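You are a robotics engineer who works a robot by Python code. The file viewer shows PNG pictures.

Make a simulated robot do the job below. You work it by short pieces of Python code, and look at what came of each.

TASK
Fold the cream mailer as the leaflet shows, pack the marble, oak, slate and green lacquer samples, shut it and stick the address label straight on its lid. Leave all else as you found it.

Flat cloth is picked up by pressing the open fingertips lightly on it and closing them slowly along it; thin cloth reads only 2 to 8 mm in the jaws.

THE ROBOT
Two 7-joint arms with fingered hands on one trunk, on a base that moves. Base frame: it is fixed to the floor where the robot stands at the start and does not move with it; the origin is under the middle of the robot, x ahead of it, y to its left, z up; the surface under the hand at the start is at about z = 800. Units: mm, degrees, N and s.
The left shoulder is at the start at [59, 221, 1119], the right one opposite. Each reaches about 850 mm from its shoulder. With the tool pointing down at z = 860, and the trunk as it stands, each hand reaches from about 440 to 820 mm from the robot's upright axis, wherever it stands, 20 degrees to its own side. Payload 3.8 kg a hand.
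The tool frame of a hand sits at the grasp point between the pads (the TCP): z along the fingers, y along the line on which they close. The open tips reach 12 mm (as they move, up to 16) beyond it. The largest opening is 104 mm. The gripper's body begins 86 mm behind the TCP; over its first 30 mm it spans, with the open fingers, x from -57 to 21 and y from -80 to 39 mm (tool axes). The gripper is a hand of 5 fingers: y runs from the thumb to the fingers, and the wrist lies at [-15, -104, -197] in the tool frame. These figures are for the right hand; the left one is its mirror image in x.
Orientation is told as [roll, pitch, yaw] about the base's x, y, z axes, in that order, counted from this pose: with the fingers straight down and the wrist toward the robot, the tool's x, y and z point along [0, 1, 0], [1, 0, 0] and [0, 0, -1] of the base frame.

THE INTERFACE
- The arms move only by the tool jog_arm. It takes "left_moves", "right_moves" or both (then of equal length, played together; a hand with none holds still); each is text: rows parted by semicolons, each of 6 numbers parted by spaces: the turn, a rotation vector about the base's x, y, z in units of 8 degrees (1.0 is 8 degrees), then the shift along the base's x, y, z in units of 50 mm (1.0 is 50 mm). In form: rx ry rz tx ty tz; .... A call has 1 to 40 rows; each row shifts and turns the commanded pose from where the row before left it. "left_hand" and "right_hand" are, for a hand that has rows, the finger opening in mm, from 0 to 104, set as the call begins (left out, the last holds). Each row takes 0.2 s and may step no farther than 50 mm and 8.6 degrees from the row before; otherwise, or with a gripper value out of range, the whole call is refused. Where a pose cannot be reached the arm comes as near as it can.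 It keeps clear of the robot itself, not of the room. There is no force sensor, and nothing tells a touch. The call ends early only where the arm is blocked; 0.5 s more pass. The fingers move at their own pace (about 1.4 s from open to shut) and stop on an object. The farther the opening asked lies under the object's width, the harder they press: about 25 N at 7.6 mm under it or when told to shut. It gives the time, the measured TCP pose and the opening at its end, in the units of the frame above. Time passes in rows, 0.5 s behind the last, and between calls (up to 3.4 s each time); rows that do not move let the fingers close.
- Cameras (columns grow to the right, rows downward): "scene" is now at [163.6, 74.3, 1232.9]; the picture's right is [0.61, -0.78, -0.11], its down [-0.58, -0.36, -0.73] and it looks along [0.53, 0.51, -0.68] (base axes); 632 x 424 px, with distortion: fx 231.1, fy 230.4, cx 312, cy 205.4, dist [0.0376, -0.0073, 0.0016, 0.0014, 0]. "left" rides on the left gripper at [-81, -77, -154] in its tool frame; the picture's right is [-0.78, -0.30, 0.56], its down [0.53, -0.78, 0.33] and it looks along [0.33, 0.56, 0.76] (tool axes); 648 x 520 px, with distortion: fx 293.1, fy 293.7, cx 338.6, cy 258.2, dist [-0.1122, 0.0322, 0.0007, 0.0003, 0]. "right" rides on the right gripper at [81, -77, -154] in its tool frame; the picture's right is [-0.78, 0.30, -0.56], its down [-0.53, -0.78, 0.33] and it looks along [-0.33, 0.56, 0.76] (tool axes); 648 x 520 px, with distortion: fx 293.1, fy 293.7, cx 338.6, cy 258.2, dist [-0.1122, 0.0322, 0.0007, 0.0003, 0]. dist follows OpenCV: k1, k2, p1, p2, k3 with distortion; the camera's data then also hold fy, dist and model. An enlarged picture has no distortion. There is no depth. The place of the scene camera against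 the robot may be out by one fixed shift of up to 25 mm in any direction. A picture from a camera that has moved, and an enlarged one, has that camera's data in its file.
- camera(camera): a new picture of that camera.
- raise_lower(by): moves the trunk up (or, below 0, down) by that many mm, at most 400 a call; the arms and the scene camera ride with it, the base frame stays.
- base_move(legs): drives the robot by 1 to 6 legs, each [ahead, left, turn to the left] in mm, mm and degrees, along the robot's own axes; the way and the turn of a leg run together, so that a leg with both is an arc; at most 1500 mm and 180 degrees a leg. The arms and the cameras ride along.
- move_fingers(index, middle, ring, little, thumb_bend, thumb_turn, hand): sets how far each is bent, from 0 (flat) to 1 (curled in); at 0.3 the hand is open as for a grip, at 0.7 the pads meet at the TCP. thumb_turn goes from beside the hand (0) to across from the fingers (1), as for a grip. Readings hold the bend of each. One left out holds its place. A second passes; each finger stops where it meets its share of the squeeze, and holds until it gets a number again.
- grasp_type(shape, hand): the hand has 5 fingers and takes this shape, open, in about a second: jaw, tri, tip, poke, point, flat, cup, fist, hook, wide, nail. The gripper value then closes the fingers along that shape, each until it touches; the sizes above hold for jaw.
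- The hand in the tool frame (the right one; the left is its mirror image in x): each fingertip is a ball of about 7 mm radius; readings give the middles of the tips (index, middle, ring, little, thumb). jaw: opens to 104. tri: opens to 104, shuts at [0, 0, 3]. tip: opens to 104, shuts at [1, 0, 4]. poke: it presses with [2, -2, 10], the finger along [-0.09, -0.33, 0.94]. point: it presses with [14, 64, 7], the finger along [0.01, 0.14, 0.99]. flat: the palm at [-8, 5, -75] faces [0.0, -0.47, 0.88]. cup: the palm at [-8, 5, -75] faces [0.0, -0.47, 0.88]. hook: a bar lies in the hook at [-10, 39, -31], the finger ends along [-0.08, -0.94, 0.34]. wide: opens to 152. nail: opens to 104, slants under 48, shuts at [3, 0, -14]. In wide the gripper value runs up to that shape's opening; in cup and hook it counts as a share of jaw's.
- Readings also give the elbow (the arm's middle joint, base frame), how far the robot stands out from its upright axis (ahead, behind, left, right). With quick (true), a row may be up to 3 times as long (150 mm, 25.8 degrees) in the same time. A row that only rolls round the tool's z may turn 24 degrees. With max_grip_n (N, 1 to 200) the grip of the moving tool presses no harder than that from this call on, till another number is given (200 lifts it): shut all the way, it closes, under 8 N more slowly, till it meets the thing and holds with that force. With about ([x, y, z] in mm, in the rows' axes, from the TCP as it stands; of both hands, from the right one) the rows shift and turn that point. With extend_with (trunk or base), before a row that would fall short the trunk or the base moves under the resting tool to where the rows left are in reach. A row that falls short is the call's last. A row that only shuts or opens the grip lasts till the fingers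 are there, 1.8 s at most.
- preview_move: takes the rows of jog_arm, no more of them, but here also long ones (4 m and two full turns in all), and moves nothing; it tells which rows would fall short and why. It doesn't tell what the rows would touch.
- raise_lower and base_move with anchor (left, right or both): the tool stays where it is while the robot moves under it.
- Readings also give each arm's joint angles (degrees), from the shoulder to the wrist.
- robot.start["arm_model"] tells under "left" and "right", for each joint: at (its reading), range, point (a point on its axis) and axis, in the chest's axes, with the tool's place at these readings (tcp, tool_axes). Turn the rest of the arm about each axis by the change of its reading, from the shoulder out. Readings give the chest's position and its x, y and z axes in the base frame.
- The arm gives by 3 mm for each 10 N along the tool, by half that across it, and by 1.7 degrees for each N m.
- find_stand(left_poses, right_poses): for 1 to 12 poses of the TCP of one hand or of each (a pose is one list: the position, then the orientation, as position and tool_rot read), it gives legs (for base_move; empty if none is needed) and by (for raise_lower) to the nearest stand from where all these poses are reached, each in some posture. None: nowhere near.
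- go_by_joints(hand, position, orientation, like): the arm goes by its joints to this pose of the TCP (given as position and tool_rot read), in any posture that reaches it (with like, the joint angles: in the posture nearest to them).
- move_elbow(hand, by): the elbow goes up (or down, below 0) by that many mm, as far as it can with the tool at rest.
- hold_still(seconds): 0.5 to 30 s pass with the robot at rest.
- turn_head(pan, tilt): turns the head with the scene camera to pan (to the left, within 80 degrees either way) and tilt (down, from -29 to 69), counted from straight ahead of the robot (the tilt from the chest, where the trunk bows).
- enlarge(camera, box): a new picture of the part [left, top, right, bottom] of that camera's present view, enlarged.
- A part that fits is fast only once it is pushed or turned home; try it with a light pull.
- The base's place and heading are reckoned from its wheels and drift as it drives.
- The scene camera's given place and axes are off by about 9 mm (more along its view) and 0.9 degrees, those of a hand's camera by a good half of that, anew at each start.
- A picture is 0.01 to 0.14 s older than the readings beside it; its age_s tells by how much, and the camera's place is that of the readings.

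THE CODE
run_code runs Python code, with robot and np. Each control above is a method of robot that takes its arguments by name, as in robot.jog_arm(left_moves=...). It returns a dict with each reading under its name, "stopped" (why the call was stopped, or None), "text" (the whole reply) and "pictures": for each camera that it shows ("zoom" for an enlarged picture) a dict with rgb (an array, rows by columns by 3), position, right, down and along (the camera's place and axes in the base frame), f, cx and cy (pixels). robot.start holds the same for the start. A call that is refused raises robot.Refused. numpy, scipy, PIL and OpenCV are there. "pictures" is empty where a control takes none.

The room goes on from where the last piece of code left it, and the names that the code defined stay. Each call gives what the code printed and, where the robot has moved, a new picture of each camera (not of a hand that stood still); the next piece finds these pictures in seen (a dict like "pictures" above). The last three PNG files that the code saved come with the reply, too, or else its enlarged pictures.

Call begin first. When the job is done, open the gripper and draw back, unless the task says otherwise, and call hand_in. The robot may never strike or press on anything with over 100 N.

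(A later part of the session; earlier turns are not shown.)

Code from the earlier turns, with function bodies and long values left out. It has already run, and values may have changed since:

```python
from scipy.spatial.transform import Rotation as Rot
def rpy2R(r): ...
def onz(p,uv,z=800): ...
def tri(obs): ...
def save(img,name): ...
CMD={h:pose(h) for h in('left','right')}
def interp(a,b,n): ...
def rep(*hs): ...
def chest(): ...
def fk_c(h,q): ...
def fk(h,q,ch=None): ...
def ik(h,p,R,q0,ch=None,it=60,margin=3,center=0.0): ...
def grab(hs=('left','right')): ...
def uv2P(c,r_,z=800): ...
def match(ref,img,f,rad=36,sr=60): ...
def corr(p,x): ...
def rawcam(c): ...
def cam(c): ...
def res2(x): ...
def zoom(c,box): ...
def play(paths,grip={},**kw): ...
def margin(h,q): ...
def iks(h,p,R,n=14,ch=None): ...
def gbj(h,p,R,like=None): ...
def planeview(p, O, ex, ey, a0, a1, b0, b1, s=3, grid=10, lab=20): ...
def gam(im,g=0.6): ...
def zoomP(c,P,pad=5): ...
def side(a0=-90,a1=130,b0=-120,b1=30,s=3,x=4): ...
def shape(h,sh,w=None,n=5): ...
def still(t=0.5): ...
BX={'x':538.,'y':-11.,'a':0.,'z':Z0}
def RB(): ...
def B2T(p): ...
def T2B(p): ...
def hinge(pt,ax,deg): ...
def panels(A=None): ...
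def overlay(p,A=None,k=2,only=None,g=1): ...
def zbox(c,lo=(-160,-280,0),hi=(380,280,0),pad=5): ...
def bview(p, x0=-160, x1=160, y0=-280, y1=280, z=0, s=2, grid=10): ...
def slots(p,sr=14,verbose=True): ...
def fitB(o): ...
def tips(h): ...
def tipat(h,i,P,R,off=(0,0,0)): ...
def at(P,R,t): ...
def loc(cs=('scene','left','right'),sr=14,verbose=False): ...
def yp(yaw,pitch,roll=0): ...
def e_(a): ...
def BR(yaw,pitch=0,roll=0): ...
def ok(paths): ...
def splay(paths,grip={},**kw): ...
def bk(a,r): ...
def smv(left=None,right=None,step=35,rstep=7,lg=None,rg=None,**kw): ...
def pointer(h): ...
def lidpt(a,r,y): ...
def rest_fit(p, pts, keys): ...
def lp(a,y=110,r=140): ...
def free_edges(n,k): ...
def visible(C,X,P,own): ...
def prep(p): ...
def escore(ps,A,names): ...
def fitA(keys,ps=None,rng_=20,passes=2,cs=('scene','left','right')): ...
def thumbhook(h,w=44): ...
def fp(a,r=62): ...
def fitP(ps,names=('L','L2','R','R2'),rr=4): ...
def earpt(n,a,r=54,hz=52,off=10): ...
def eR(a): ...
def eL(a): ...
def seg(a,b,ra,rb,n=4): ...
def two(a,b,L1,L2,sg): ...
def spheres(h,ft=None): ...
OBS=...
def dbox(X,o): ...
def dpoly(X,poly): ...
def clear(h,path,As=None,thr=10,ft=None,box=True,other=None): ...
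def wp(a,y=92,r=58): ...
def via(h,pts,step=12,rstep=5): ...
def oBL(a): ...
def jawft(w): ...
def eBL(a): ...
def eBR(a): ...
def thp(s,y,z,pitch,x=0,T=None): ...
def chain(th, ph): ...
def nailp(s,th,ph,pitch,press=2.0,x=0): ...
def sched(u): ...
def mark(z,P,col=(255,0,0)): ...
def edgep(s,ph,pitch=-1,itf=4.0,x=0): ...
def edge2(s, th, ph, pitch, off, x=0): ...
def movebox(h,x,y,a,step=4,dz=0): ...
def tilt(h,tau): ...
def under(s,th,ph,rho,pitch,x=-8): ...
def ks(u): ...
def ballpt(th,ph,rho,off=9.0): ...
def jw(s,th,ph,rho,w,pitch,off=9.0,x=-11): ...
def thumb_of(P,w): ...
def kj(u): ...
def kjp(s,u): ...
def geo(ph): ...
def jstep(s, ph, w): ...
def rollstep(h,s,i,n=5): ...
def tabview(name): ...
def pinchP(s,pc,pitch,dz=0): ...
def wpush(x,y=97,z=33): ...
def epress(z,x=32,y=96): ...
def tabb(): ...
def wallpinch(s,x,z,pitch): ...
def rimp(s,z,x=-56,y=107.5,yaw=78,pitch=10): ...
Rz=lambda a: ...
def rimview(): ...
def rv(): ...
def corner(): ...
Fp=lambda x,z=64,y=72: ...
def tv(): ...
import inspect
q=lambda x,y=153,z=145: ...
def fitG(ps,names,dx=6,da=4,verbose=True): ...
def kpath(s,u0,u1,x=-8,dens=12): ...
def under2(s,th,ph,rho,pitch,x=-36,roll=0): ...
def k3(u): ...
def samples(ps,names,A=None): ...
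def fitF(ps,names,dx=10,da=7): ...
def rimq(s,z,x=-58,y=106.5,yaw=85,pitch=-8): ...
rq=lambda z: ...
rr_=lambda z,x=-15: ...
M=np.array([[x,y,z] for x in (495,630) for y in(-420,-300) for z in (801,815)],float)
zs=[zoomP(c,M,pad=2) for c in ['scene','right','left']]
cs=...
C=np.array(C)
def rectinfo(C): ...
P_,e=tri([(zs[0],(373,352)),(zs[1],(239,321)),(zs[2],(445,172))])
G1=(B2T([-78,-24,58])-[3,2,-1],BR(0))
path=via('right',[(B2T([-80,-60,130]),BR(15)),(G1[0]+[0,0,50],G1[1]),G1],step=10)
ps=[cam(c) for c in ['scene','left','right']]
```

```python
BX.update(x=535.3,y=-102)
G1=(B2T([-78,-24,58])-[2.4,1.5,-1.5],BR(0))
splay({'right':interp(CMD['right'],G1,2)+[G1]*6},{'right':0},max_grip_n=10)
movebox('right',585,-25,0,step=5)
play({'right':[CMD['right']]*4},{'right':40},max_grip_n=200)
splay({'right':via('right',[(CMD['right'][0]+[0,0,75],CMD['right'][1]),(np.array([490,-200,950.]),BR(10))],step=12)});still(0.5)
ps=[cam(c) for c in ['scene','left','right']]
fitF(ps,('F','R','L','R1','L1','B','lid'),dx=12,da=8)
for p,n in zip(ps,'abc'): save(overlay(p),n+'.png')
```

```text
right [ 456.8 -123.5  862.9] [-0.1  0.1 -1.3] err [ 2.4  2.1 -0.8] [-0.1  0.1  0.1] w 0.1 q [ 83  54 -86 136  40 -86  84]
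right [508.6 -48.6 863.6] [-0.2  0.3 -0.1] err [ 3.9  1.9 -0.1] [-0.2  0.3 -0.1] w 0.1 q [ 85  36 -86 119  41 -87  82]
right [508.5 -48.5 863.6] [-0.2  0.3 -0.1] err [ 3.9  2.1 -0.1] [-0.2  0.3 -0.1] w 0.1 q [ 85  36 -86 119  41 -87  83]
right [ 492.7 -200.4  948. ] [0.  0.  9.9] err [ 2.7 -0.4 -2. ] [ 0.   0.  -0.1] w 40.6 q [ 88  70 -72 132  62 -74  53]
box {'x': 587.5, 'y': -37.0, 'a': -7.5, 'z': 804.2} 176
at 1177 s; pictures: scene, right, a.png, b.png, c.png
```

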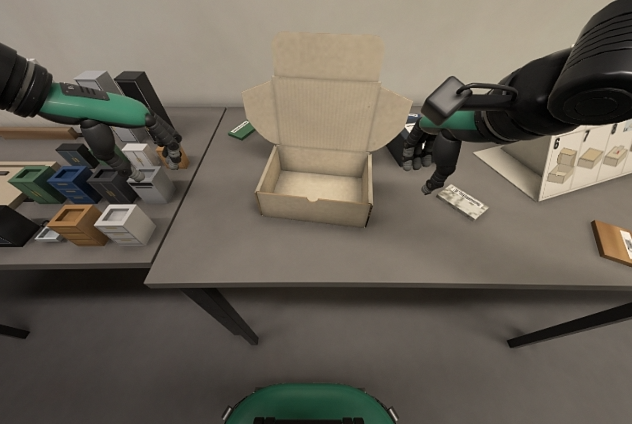

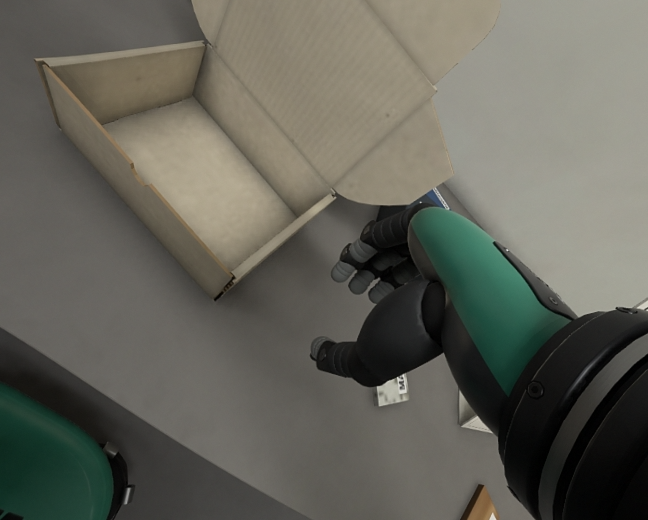

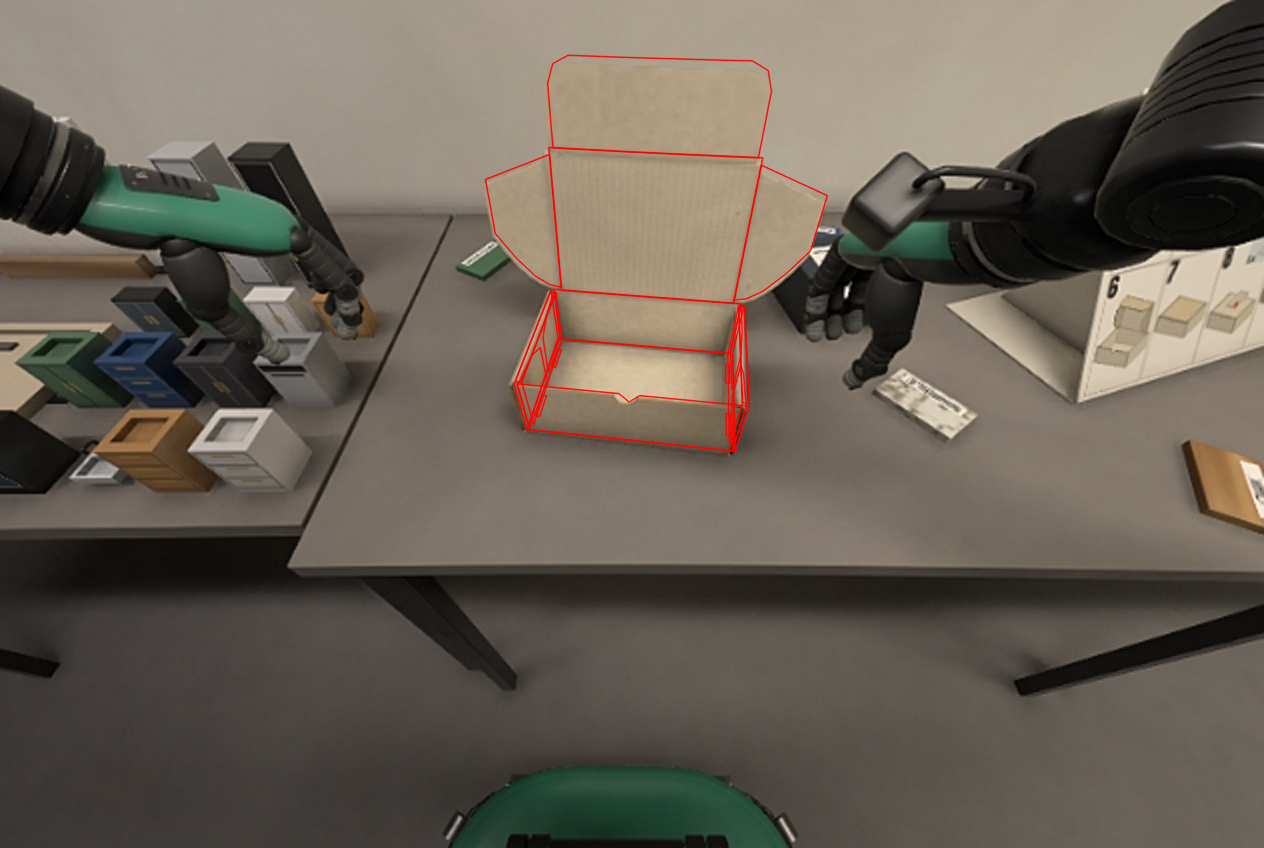

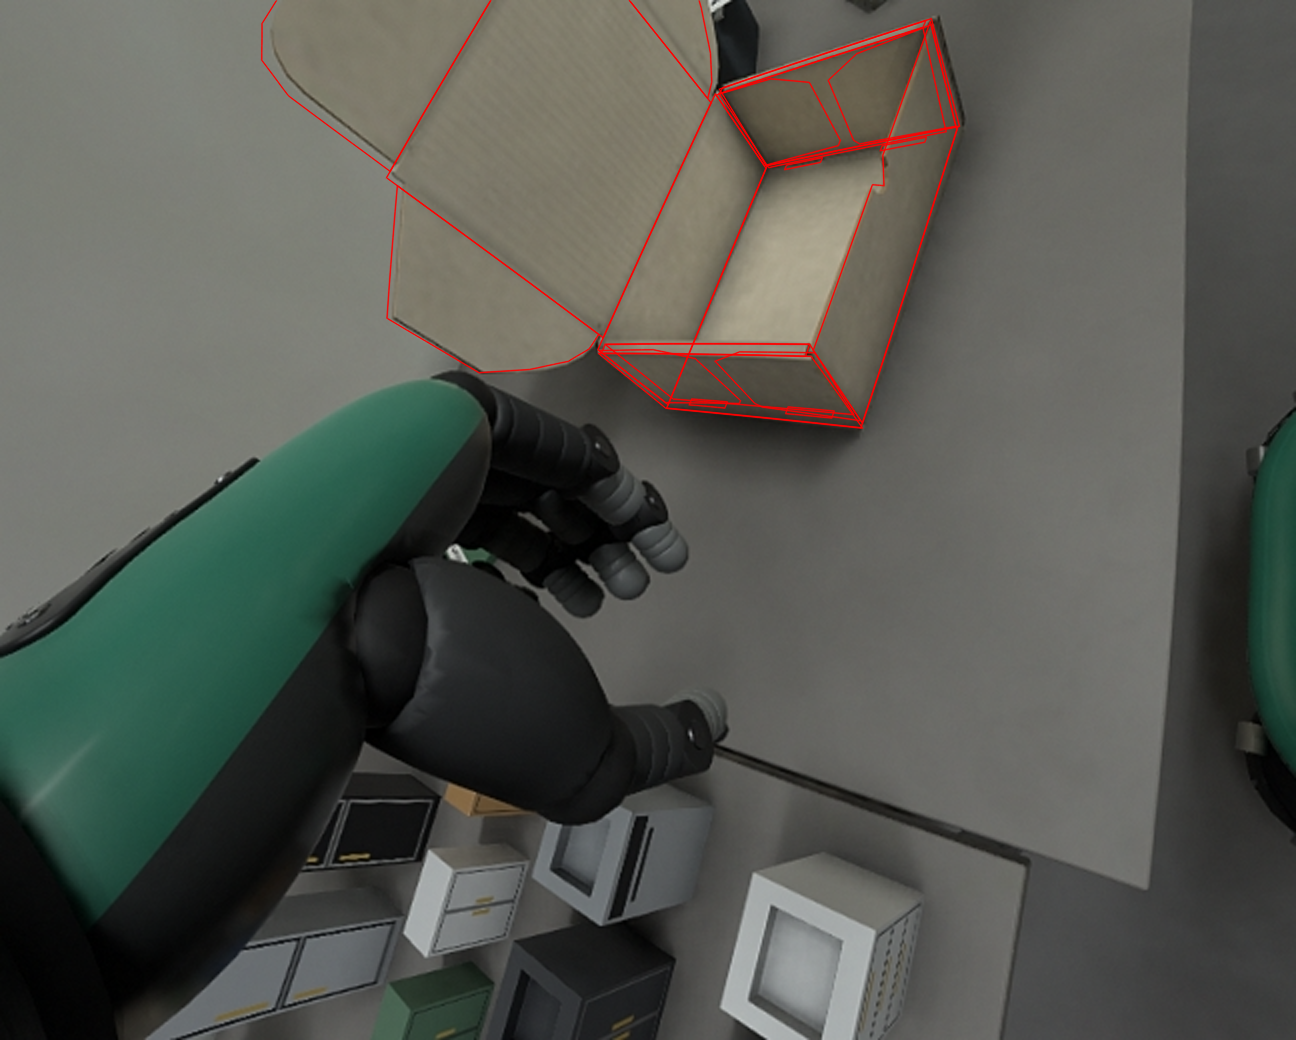

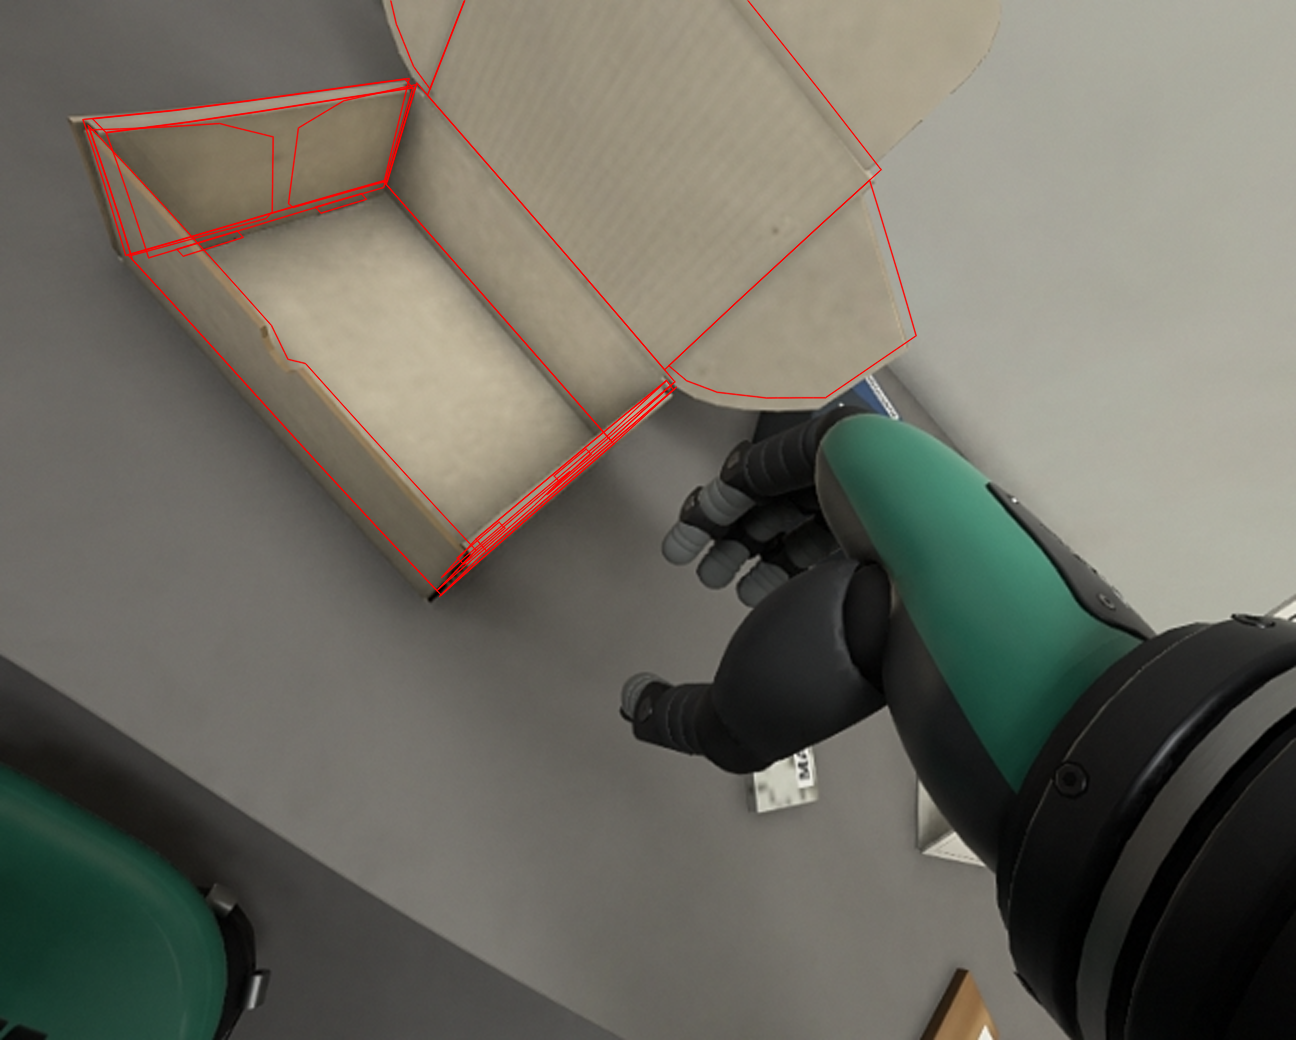

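```python
BX.update(x=585.5)
def gp(c,yaw,z,pitch=0,off=(-3,0,0)): 
    R=rpy2R([0,pitch,yaw]);return (np.array([c[0],c[1],z])-R@np.array(off,float),R)
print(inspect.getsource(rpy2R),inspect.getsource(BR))
cm=(561,-361);ym=-53.7
path=via('right',[gp(cm,-10,930),gp(cm,ym,900),gp(cm,ym,850)],step=14,rstep=6)
clear('right',path+[gp(cm,ym,814)],thr=25)
ok({'right':path+[gp(cm,ym,814)]})
splay({'right':path},{'right':80});still(0.5)
print(tips('right').round(1))
zs=[zoomP(c,M,pad=10) for c in ['scene','right']]
C0=np.array([[561,-361,810.5]])+np.array([[a*45,b*27.5,0] for a,b in((1,1),(1,-1),(-1,-1),(-1,1))])@Rot.from_euler('z',36.3,degrees=True).as_matrix().T if 'Rot' in globals() else None
print(C0)
for z,n in zip(zs,'abc'): save(gam(z['rgb'],0.8),n+'.png')
```

```text
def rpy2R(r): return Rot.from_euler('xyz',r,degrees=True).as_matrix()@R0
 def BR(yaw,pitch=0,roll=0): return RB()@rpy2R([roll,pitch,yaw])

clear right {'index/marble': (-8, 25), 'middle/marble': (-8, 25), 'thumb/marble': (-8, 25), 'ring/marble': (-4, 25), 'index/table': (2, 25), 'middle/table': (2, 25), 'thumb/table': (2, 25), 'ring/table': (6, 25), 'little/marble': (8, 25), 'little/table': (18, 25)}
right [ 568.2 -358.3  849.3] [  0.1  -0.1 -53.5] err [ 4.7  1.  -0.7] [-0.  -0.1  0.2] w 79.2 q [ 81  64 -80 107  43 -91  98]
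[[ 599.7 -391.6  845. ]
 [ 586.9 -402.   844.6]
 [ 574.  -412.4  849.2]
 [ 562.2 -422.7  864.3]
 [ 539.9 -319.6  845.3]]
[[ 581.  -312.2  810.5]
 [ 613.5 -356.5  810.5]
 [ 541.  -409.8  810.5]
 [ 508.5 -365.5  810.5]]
at 1183 s; pictures: scene, right, a.png, b.png
```

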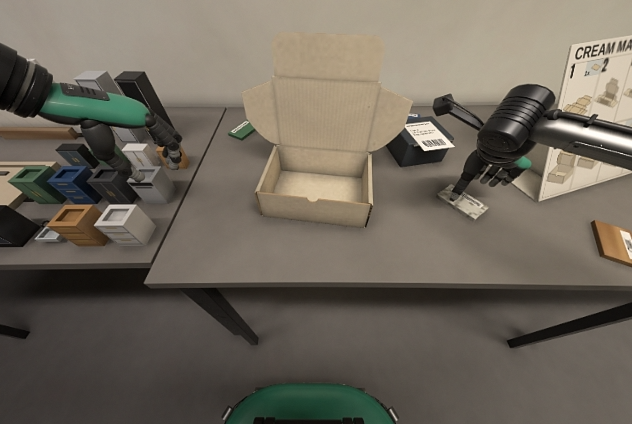

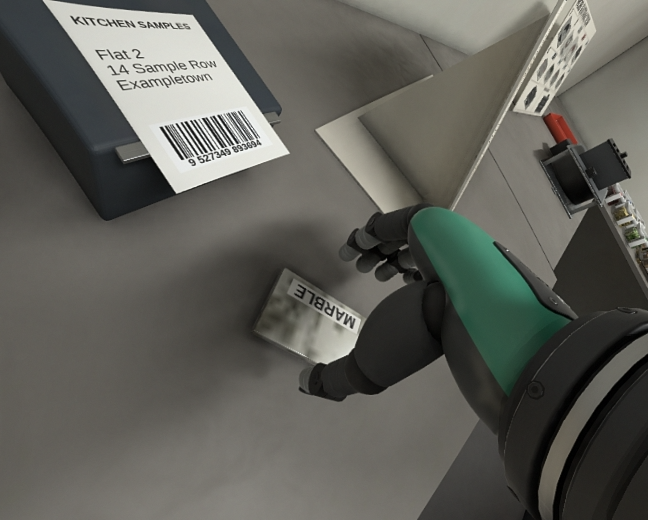

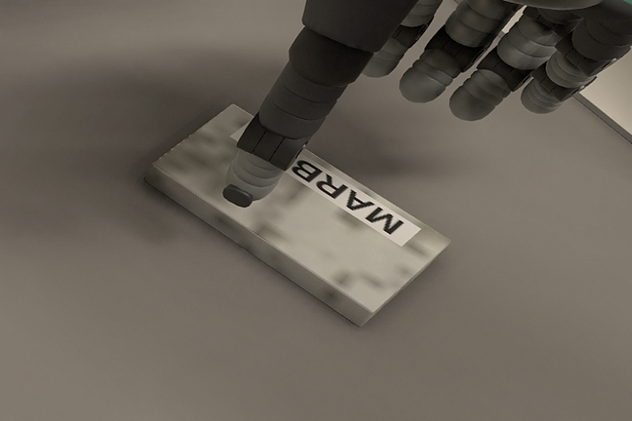

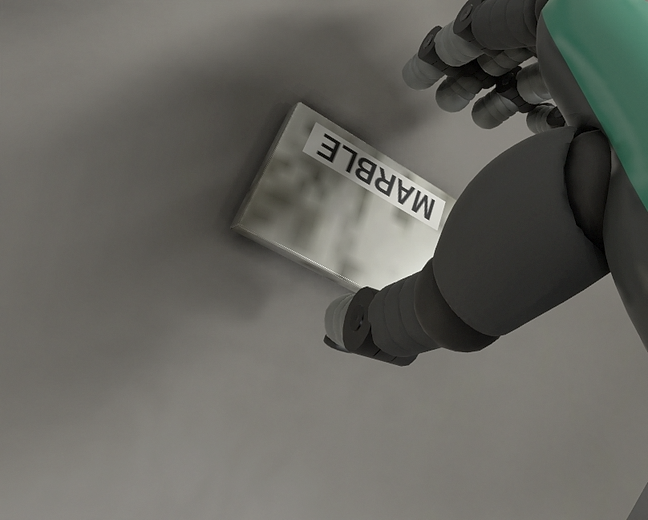

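```python
print(onz(zs[1],np.array([(301,102),(235,225)],float),810.5).round(1))
LM=np.array([[x,y,z] for x in (640,800) for y in(-375,-250) for z in (865,880)],float)
LZ={'r1':zoomP('right',LM,pad=2),'s1':zoomP('scene',LM,pad=2),'r1full':cam('right')}
save(LZ['r1']['rgb'],'a.png');save(LZ['s1']['rgb'],'b.png')
G=gp((cm[0]-3.5,cm[1]-1),ym,814.5)
splay({'right':interp(CMD['right'],G,6)});still(0.5);rep('right')
print(tips('right').round(1))
z=zoomP('scene',M,pad=10);save(gam(z['rgb'],0.8),'c.png')
```

```text
[[ 612.5 -358.6  810.5]
 [ 580.9 -313.8  810.5]]
right [ 563.7 -358.9  812.5] [  0.1   0.  -53.4] err [ 3.8  1.3 -2. ] [ 0.1 -0.1  0.3] w 79.2 q [ 77  63 -81 106  40 -87 100]
right [ 563.6 -358.9  812.6] [  0.1   0.  -53.4] err [ 3.7  1.4 -1.9] [ 0.1 -0.1  0.3] w 79.2 q [ 77  63 -81 106  40 -87 100]
[[ 595.5 -392.3  808.7]
 [ 582.6 -402.7  808.3]
 [ 569.8 -413.1  812.9]
 [ 558.  -423.4  828. ]
 [ 535.7 -320.3  809. ]]
at 1185 s; pictures: scene, right, a.png, b.png, c.png
```

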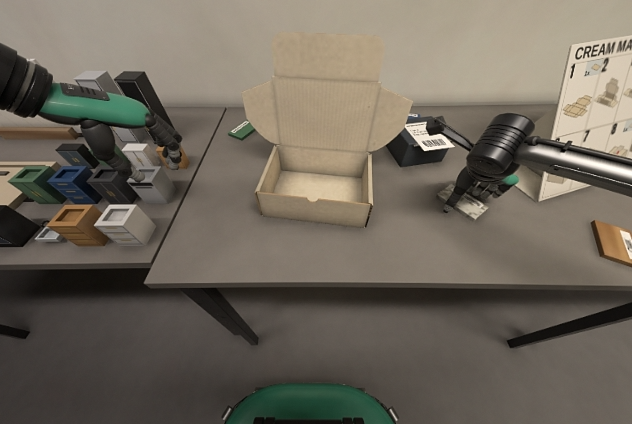

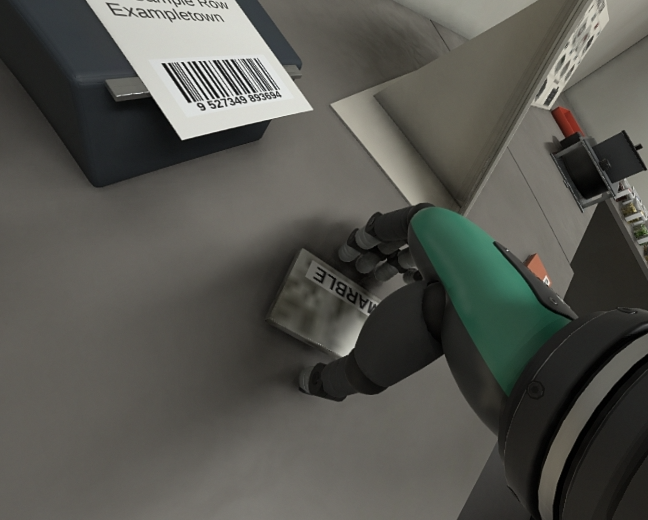

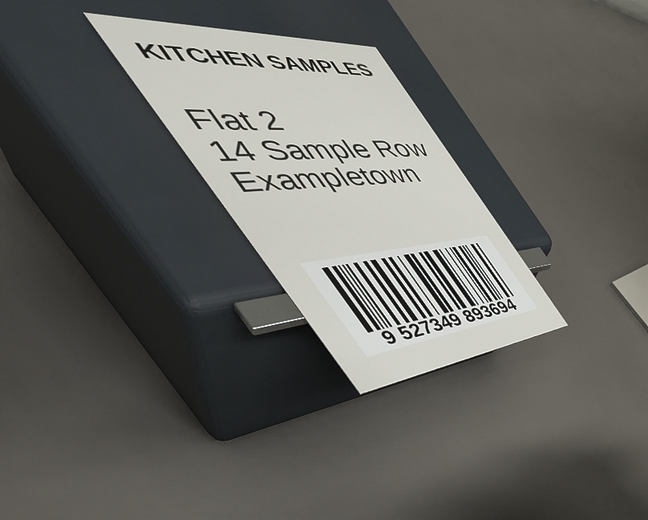

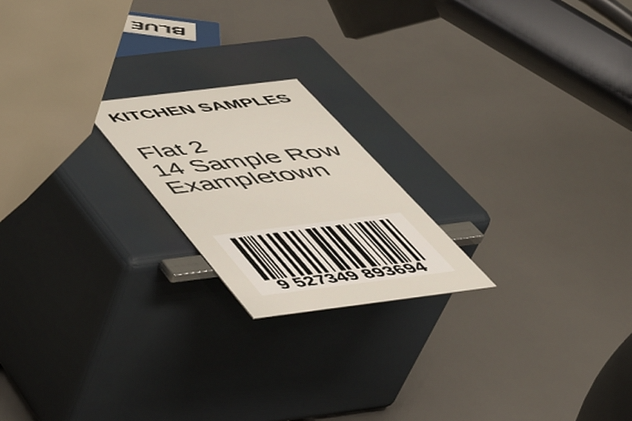

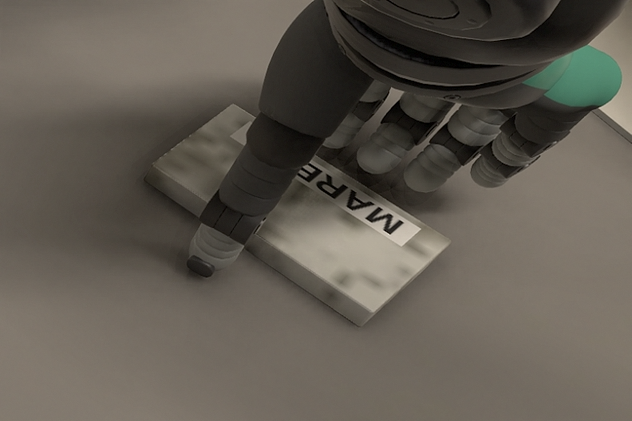

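```python
play({'right':[G]*7},{'right':40},max_grip_n=14);still(0.5);rep('right');print(tips('right').round(1))
splay({'right':interp(G,(G[0]+[0,0,30],G[1]),6)});still(0.5);rep('right')
z=zoomP('scene',M+[0,0,20],pad=10);save(gam(z['rgb'],0.8),'a.png')
z=zoomP('right',M+[0,0,20],pad=10);save(gam(z['rgb'],0.8),'b.png')
```

```text
right [ 563.7 -358.9  812.9] [  0.1   0.  -53.5] err [ 3.8  1.3 -1.6] [ 0.1 -0.1  0.2] w 48.1 q [ 77  63 -81 106  40 -87 100]
[[ 587.4 -380.7  809.5]
 [ 573.4 -390.2  808.8]
 [ 559.7 -399.   812.5]
 [ 545.9 -405.7  824.6]
 [ 544.6 -331.8  810.2]]
right [ 565.1 -360.5  844. ] [  0.1   0.  -53.5] err [ 5.2 -0.3 -0.5] [ 0.1 -0.1  0.2] w 35.7 q [ 79  64 -79 108  42 -90  98]
right [ 565.  -360.4  843.7] [  0.1   0.  -53.4] err [ 5.1 -0.2 -0.8] [ 0.1 -0.1  0.3] w 38.1 q [ 79  64 -79 108  42 -90  98]
at 1190 s; pictures: scene, right, a.png, b.png
```

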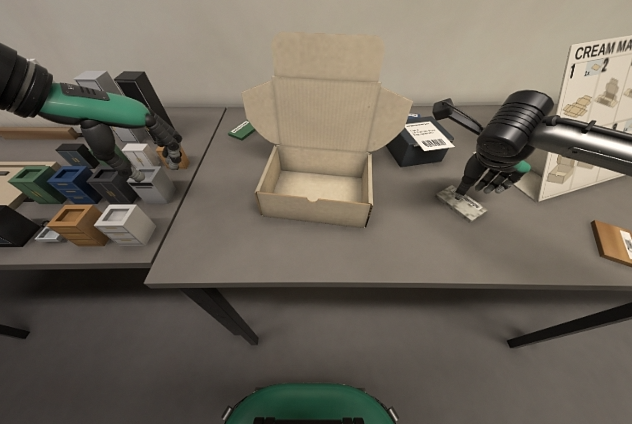

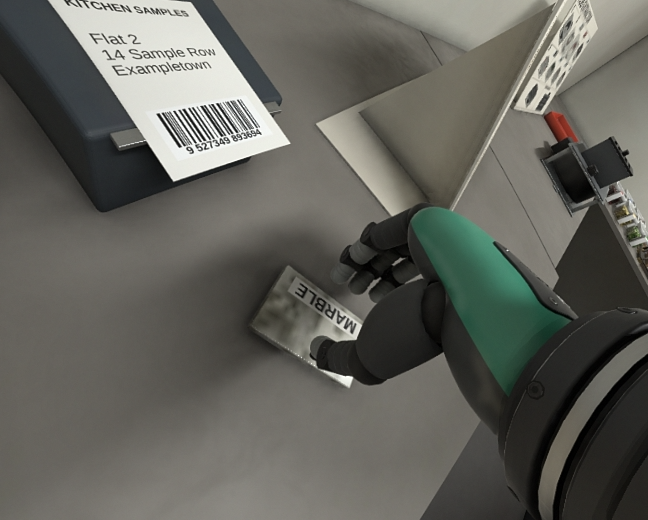

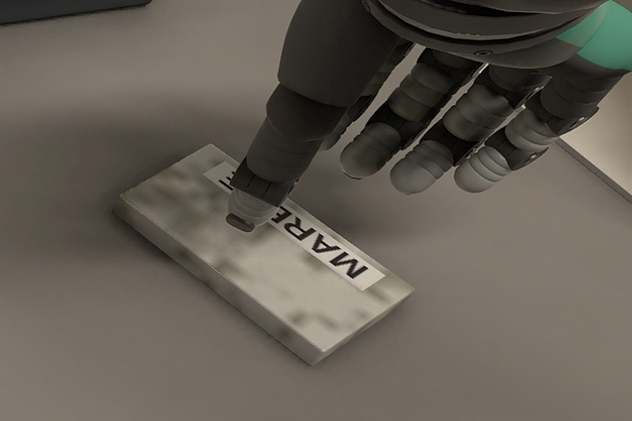

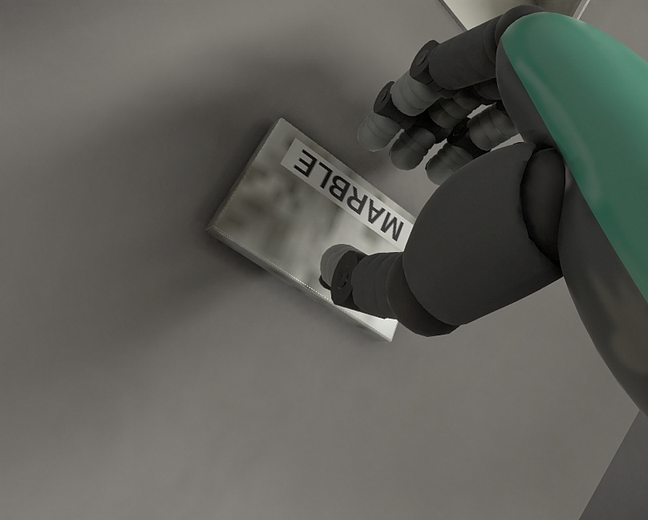

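```python
play({'right':[CMD['right']]*4},{'right':72});still(0.5)
Cs=onz(z,np.array([(282,117),(208,231),(391,341)],float),810.5);print(Cs.round(1))
cm=((Cs[0]+Cs[2])/2)[:2];e=Cs[1]-Cs[2];ym=np.degrees(np.arctan2(e[1],e[0]))-90;print(cm,ym)
for z_ in (822,815,813,811,809.5):
    G=gp((cm[0]-3.7,cm[1]-1.2),ym,z_)
    play({'right':interp(CMD['right'],G,3)+[G]});rep('right');print(tips('right')[[0,1,2,4],2].round(1))
z=zoomP('scene',M,pad=0);save(gam(z['rgb'],0.8),'a.png')
z=zoomP('right',M,pad=0);save(gam(z['rgb'],0.8),'b.png')
```

```text
[[ 610.2 -358.9  810.5]
 [ 581.2 -310.3  810.5]
 [ 506.4 -358.9  810.5]]
[ 558.3 -358.9] -56.964928588510716
right [ 561.9 -357.1  821.5] [  0.1   0.1 -57.2] err [ 4.8  1.3 -0.5] [ 0.1 -0.  -0.2] w 72.9 q [ 79  62 -82 106  42 -91 103]
[818.2 817.3 820.  819.2]
right [ 563.2 -356.   814.3] [  0.    0.2 -57.2] err [ 6.1  2.5 -0.7] [ 0.2  0.1 -0.2] w 72.9 q [ 79  62 -82 106  41 -90 103]
[811.  810.1 812.8 812.1]
right [ 561.7 -356.8  812.1] [  0.    0.2 -57.2] err [ 4.6  1.6 -0.9] [ 0.2  0.1 -0.2] w 72.9 q [ 78  62 -82 106  41 -90 104]
[808.8 807.9 810.6 809.9]
right [ 562.3 -356.6  811.3] [  0.1  -0.1 -57.2] err [5.2 1.8 0.3] [-0.  -0.1 -0.2] w 73.0 q [ 78  62 -82 106  41 -90 104]
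[808.2 807.3 809.9 808.8]
right [ 562.1 -357.8  811.1] [  0.2  -0.4 -57.2] err [5.  0.6 1.6] [-0.2 -0.4 -0.2] w 69.4 q [ 78  62 -82 106  41 -90 104]
[808.2 807.8 809.9 808.7]
at 1197 s; pictures: scene, right, a.png, b.png
```

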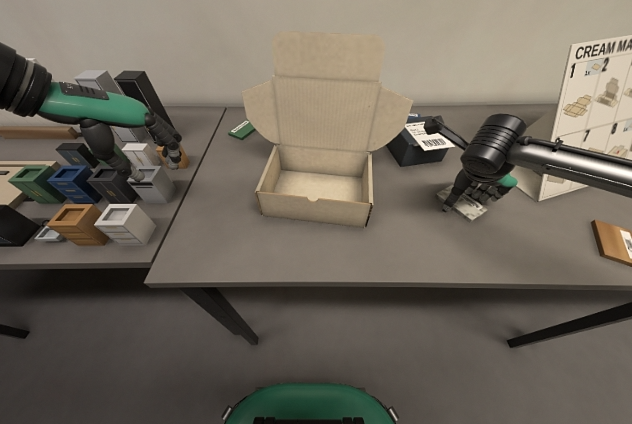

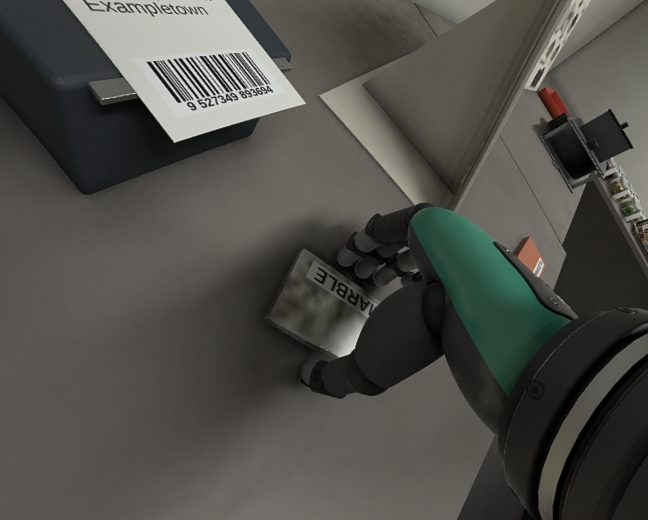

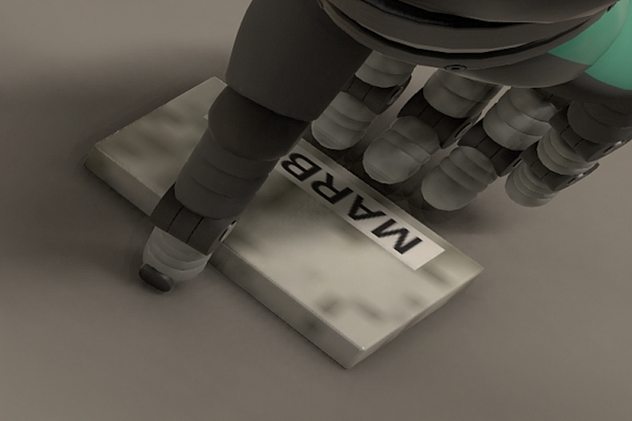

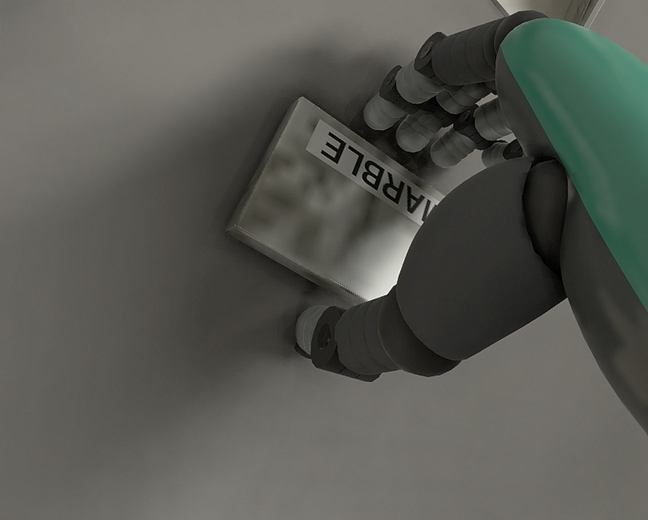

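```python
G=gp((cm[0]-3.7,cm[1]-1.2),ym,811,pitch=-1.0)
play({'right':interp(CMD['right'],G,2)+[G]*6},{'right':45},max_grip_n=8);still(0.8);rep('right');print(tips('right').round(1))
z=zoomP('scene',M,pad=0);save(gam(z['rgb'],0.8),'a.png')
splay({'right':interp(G,(G[0]+[0,0,8],G[1]),4)});still(0.8);rep('right');print(tips('right').round(1))
z=zoomP('scene',M,pad=0);save(gam(z['rgb'],0.8),'b.png')
z=zoomP('right',M,pad=0);save(gam(z['rgb'],0.8),'c.png')
```

```text
right [ 561.6 -357.8  812.4] [ -0.1  -0.9 -57. ] err [4.5 0.7 1.4] [ 0.   0.1 -0. ] w 49.9 q [ 78  62 -82 106  40 -90 104]
[[ 583.7 -380.4  808.8]
 [ 569.5 -391.1  808.3]
 [ 555.5 -398.7  812.7]
 [ 540.7 -404.9  825.2]
 [ 543.5 -329.1  809.1]]
right [ 561.8 -358.4  816.8] [ -0.1  -1.1 -57. ] err [ 4.7  0.  -2.2] [-0.1  0.  -0. ] w 49.2 q [ 78  62 -82 107  40 -91 104]
right [ 561.9 -358.5  816.8] [ -0.1  -1.1 -57. ] err [ 4.8 -0.  -2.2] [-0.1  0.  -0. ] w 49.1 q [ 78  62 -82 107  40 -91 104]
[[ 584.  -381.2  813.3]
 [ 569.8 -390.9  813.6]
 [ 554.6 -399.   817.5]
 [ 541.  -405.6  829.7]
 [ 544.3 -330.9  813.5]]
at 1202 s; pictures: scene, right, a.png, b.png, c.png
```

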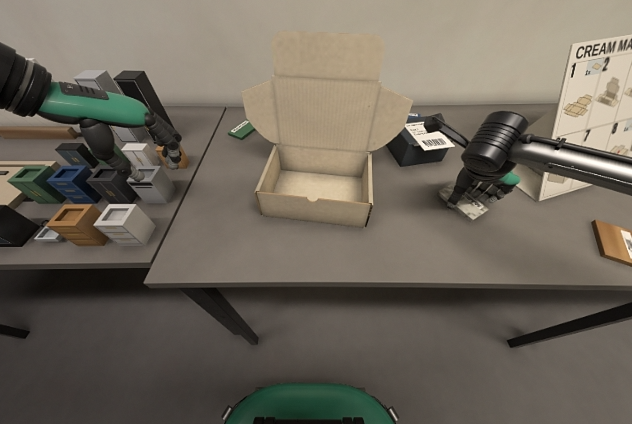

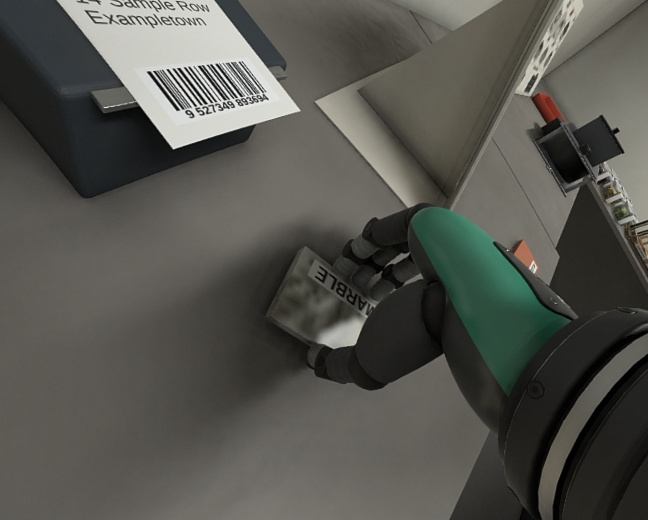

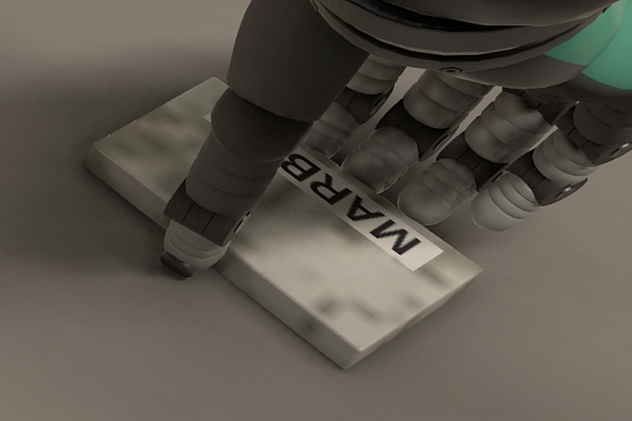

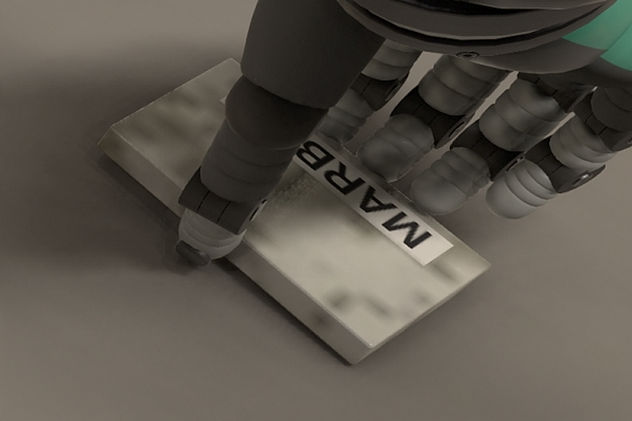

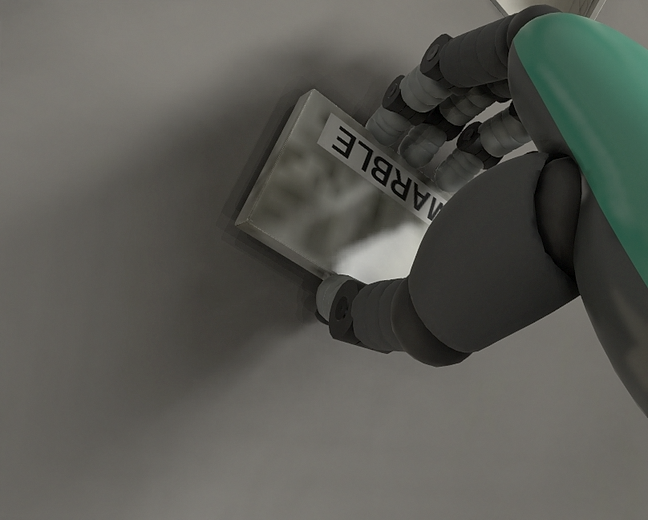

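```python
splay({'right':interp(CMD['right'],(G[0]+[0,0,16],G[1]),4)});still(0.5);rep('right')
z1=zoomP('scene',M,pad=0);save(gam(z1['rgb'],0.8),'a.png')
still(4);rep('right');print(tips('right').round(1))
z2=zoomP('scene',M,pad=0);save(gam(z2['rgb'],0.8),'b.png')
z3=zoomP('right',M+[0,0,10],pad=0);save(gam(z3['rgb'],0.8),'c.png')
```

```text
right [ 561.7 -359.5  826.4] [ -0.1  -1.1 -57. ] err [ 4.7 -1.  -0.6] [-0.1  0.  -0. ] w 49.1 q [ 79  63 -81 107  41 -92 103]
right [ 561.7 -359.5  826.2] [ -0.1  -1.1 -57. ] err [ 4.7 -1.  -0.8] [-0.1  0.  -0. ] w 49.1 q [ 79  63 -81 107  41 -92 103]
right [ 561.7 -359.4  826.1] [ -0.2  -1.1 -57. ] err [ 4.6 -0.9 -0.9] [-0.2  0.1 -0. ] w 49.1 q [ 79  63 -81 107  41 -92 103]
[[ 583.8 -382.1  822.6]
 [ 569.6 -391.8  822.9]
 [ 554.4 -399.9  826.9]
 [ 540.8 -406.5  839.1]
 [ 544.1 -331.7  822.8]]
at 1208 s; pictures: scene, right, a.png, b.png, c.png
```

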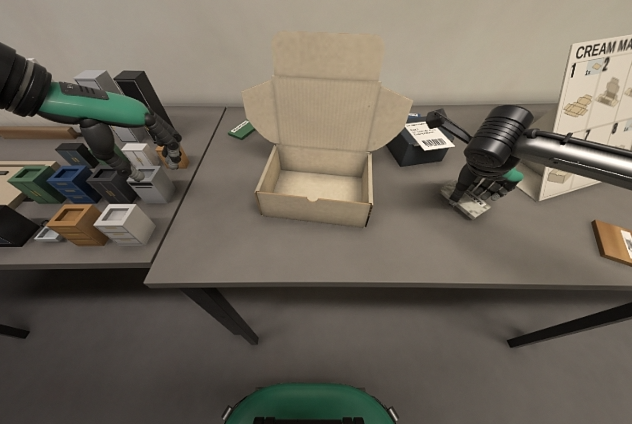

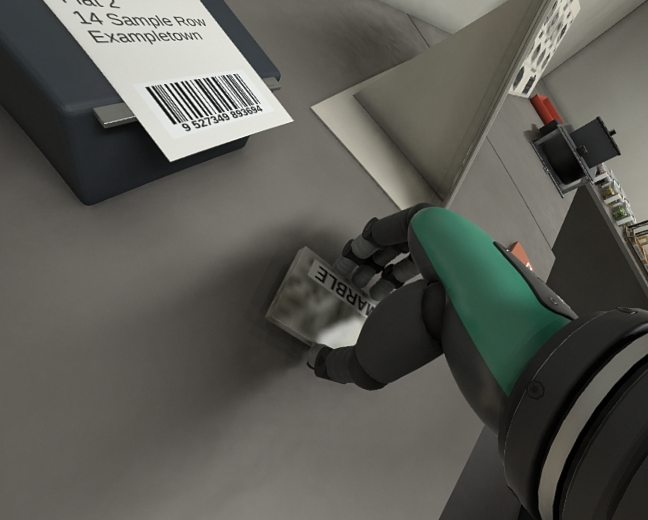

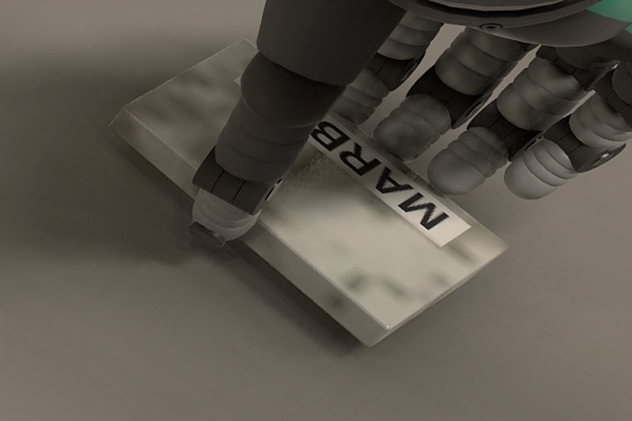

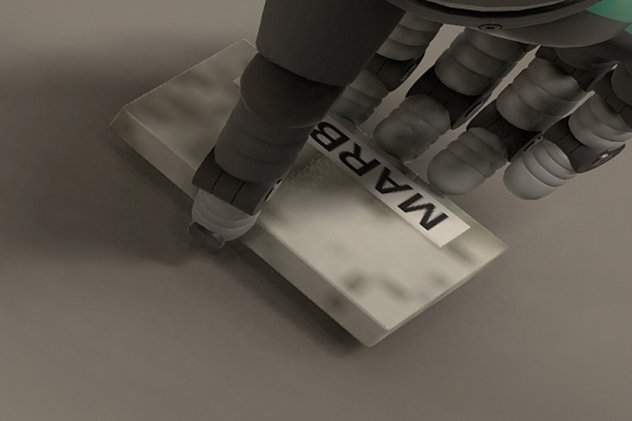

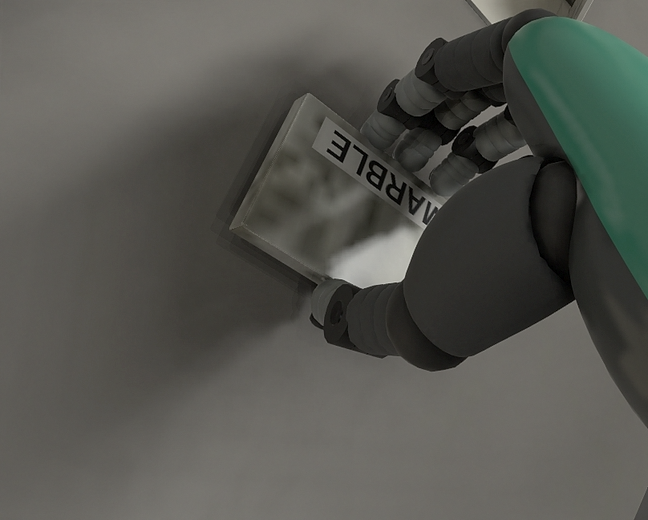

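```python
del OBS['marble']
def inbox(z,x=6,y=0,yaw=0,pitch=-1.0,err=(3,1,0),off=(-3,0,0)):
    c=B2T([x,y,0]);return gp((c[0]-err[0],c[1]-err[1]),BX['a']+yaw,BX['z']+z,pitch,off)
a0=BX['a']
path=via('right',[gp((570,-255),a0,830,-1),gp((570,-250),a0,908,-1),inbox(104),inbox(35)],step=7,rstep=3)
print(len(path));clear('right',path+[inbox(12)],thr=14)
splay({'right':path});still(0.5)
print(T2B(tips('right')).round(1))
ps=[cam(c) for c in ['left','right']]
for p,n in zip(ps,'abc'): save(overlay(p),n+'.png')
```

```text
70
clear right {'index/base': (-1, 70), 'thumb/base': (-1, 70), 'middle/base': (0, 70), 'index/table': (4, 70), 'middle/table': (4, 70), 'ring/base': (4, 70), 'thumb/table': (4, 70), 'ring/table': (8, 70)}
right [594.2 -34.  838.1] [-0.2 -1.1 -7.7] err [ 5.4  1.8 -1.1] [-0.2 -0.1 -0.2] w 49.4 q [ 85  26 -87  97  39 -82  82]
[[ 41.    9.   30.5]
 [ 39.9  -7.5  30.7]
 [ 37.1 -24.4  34.8]
 [ 36.5 -39.6  46.9]
 [-24.2   4.1  30.4]]
at 1223 s; pictures: scene, right, a.png, b.png
```

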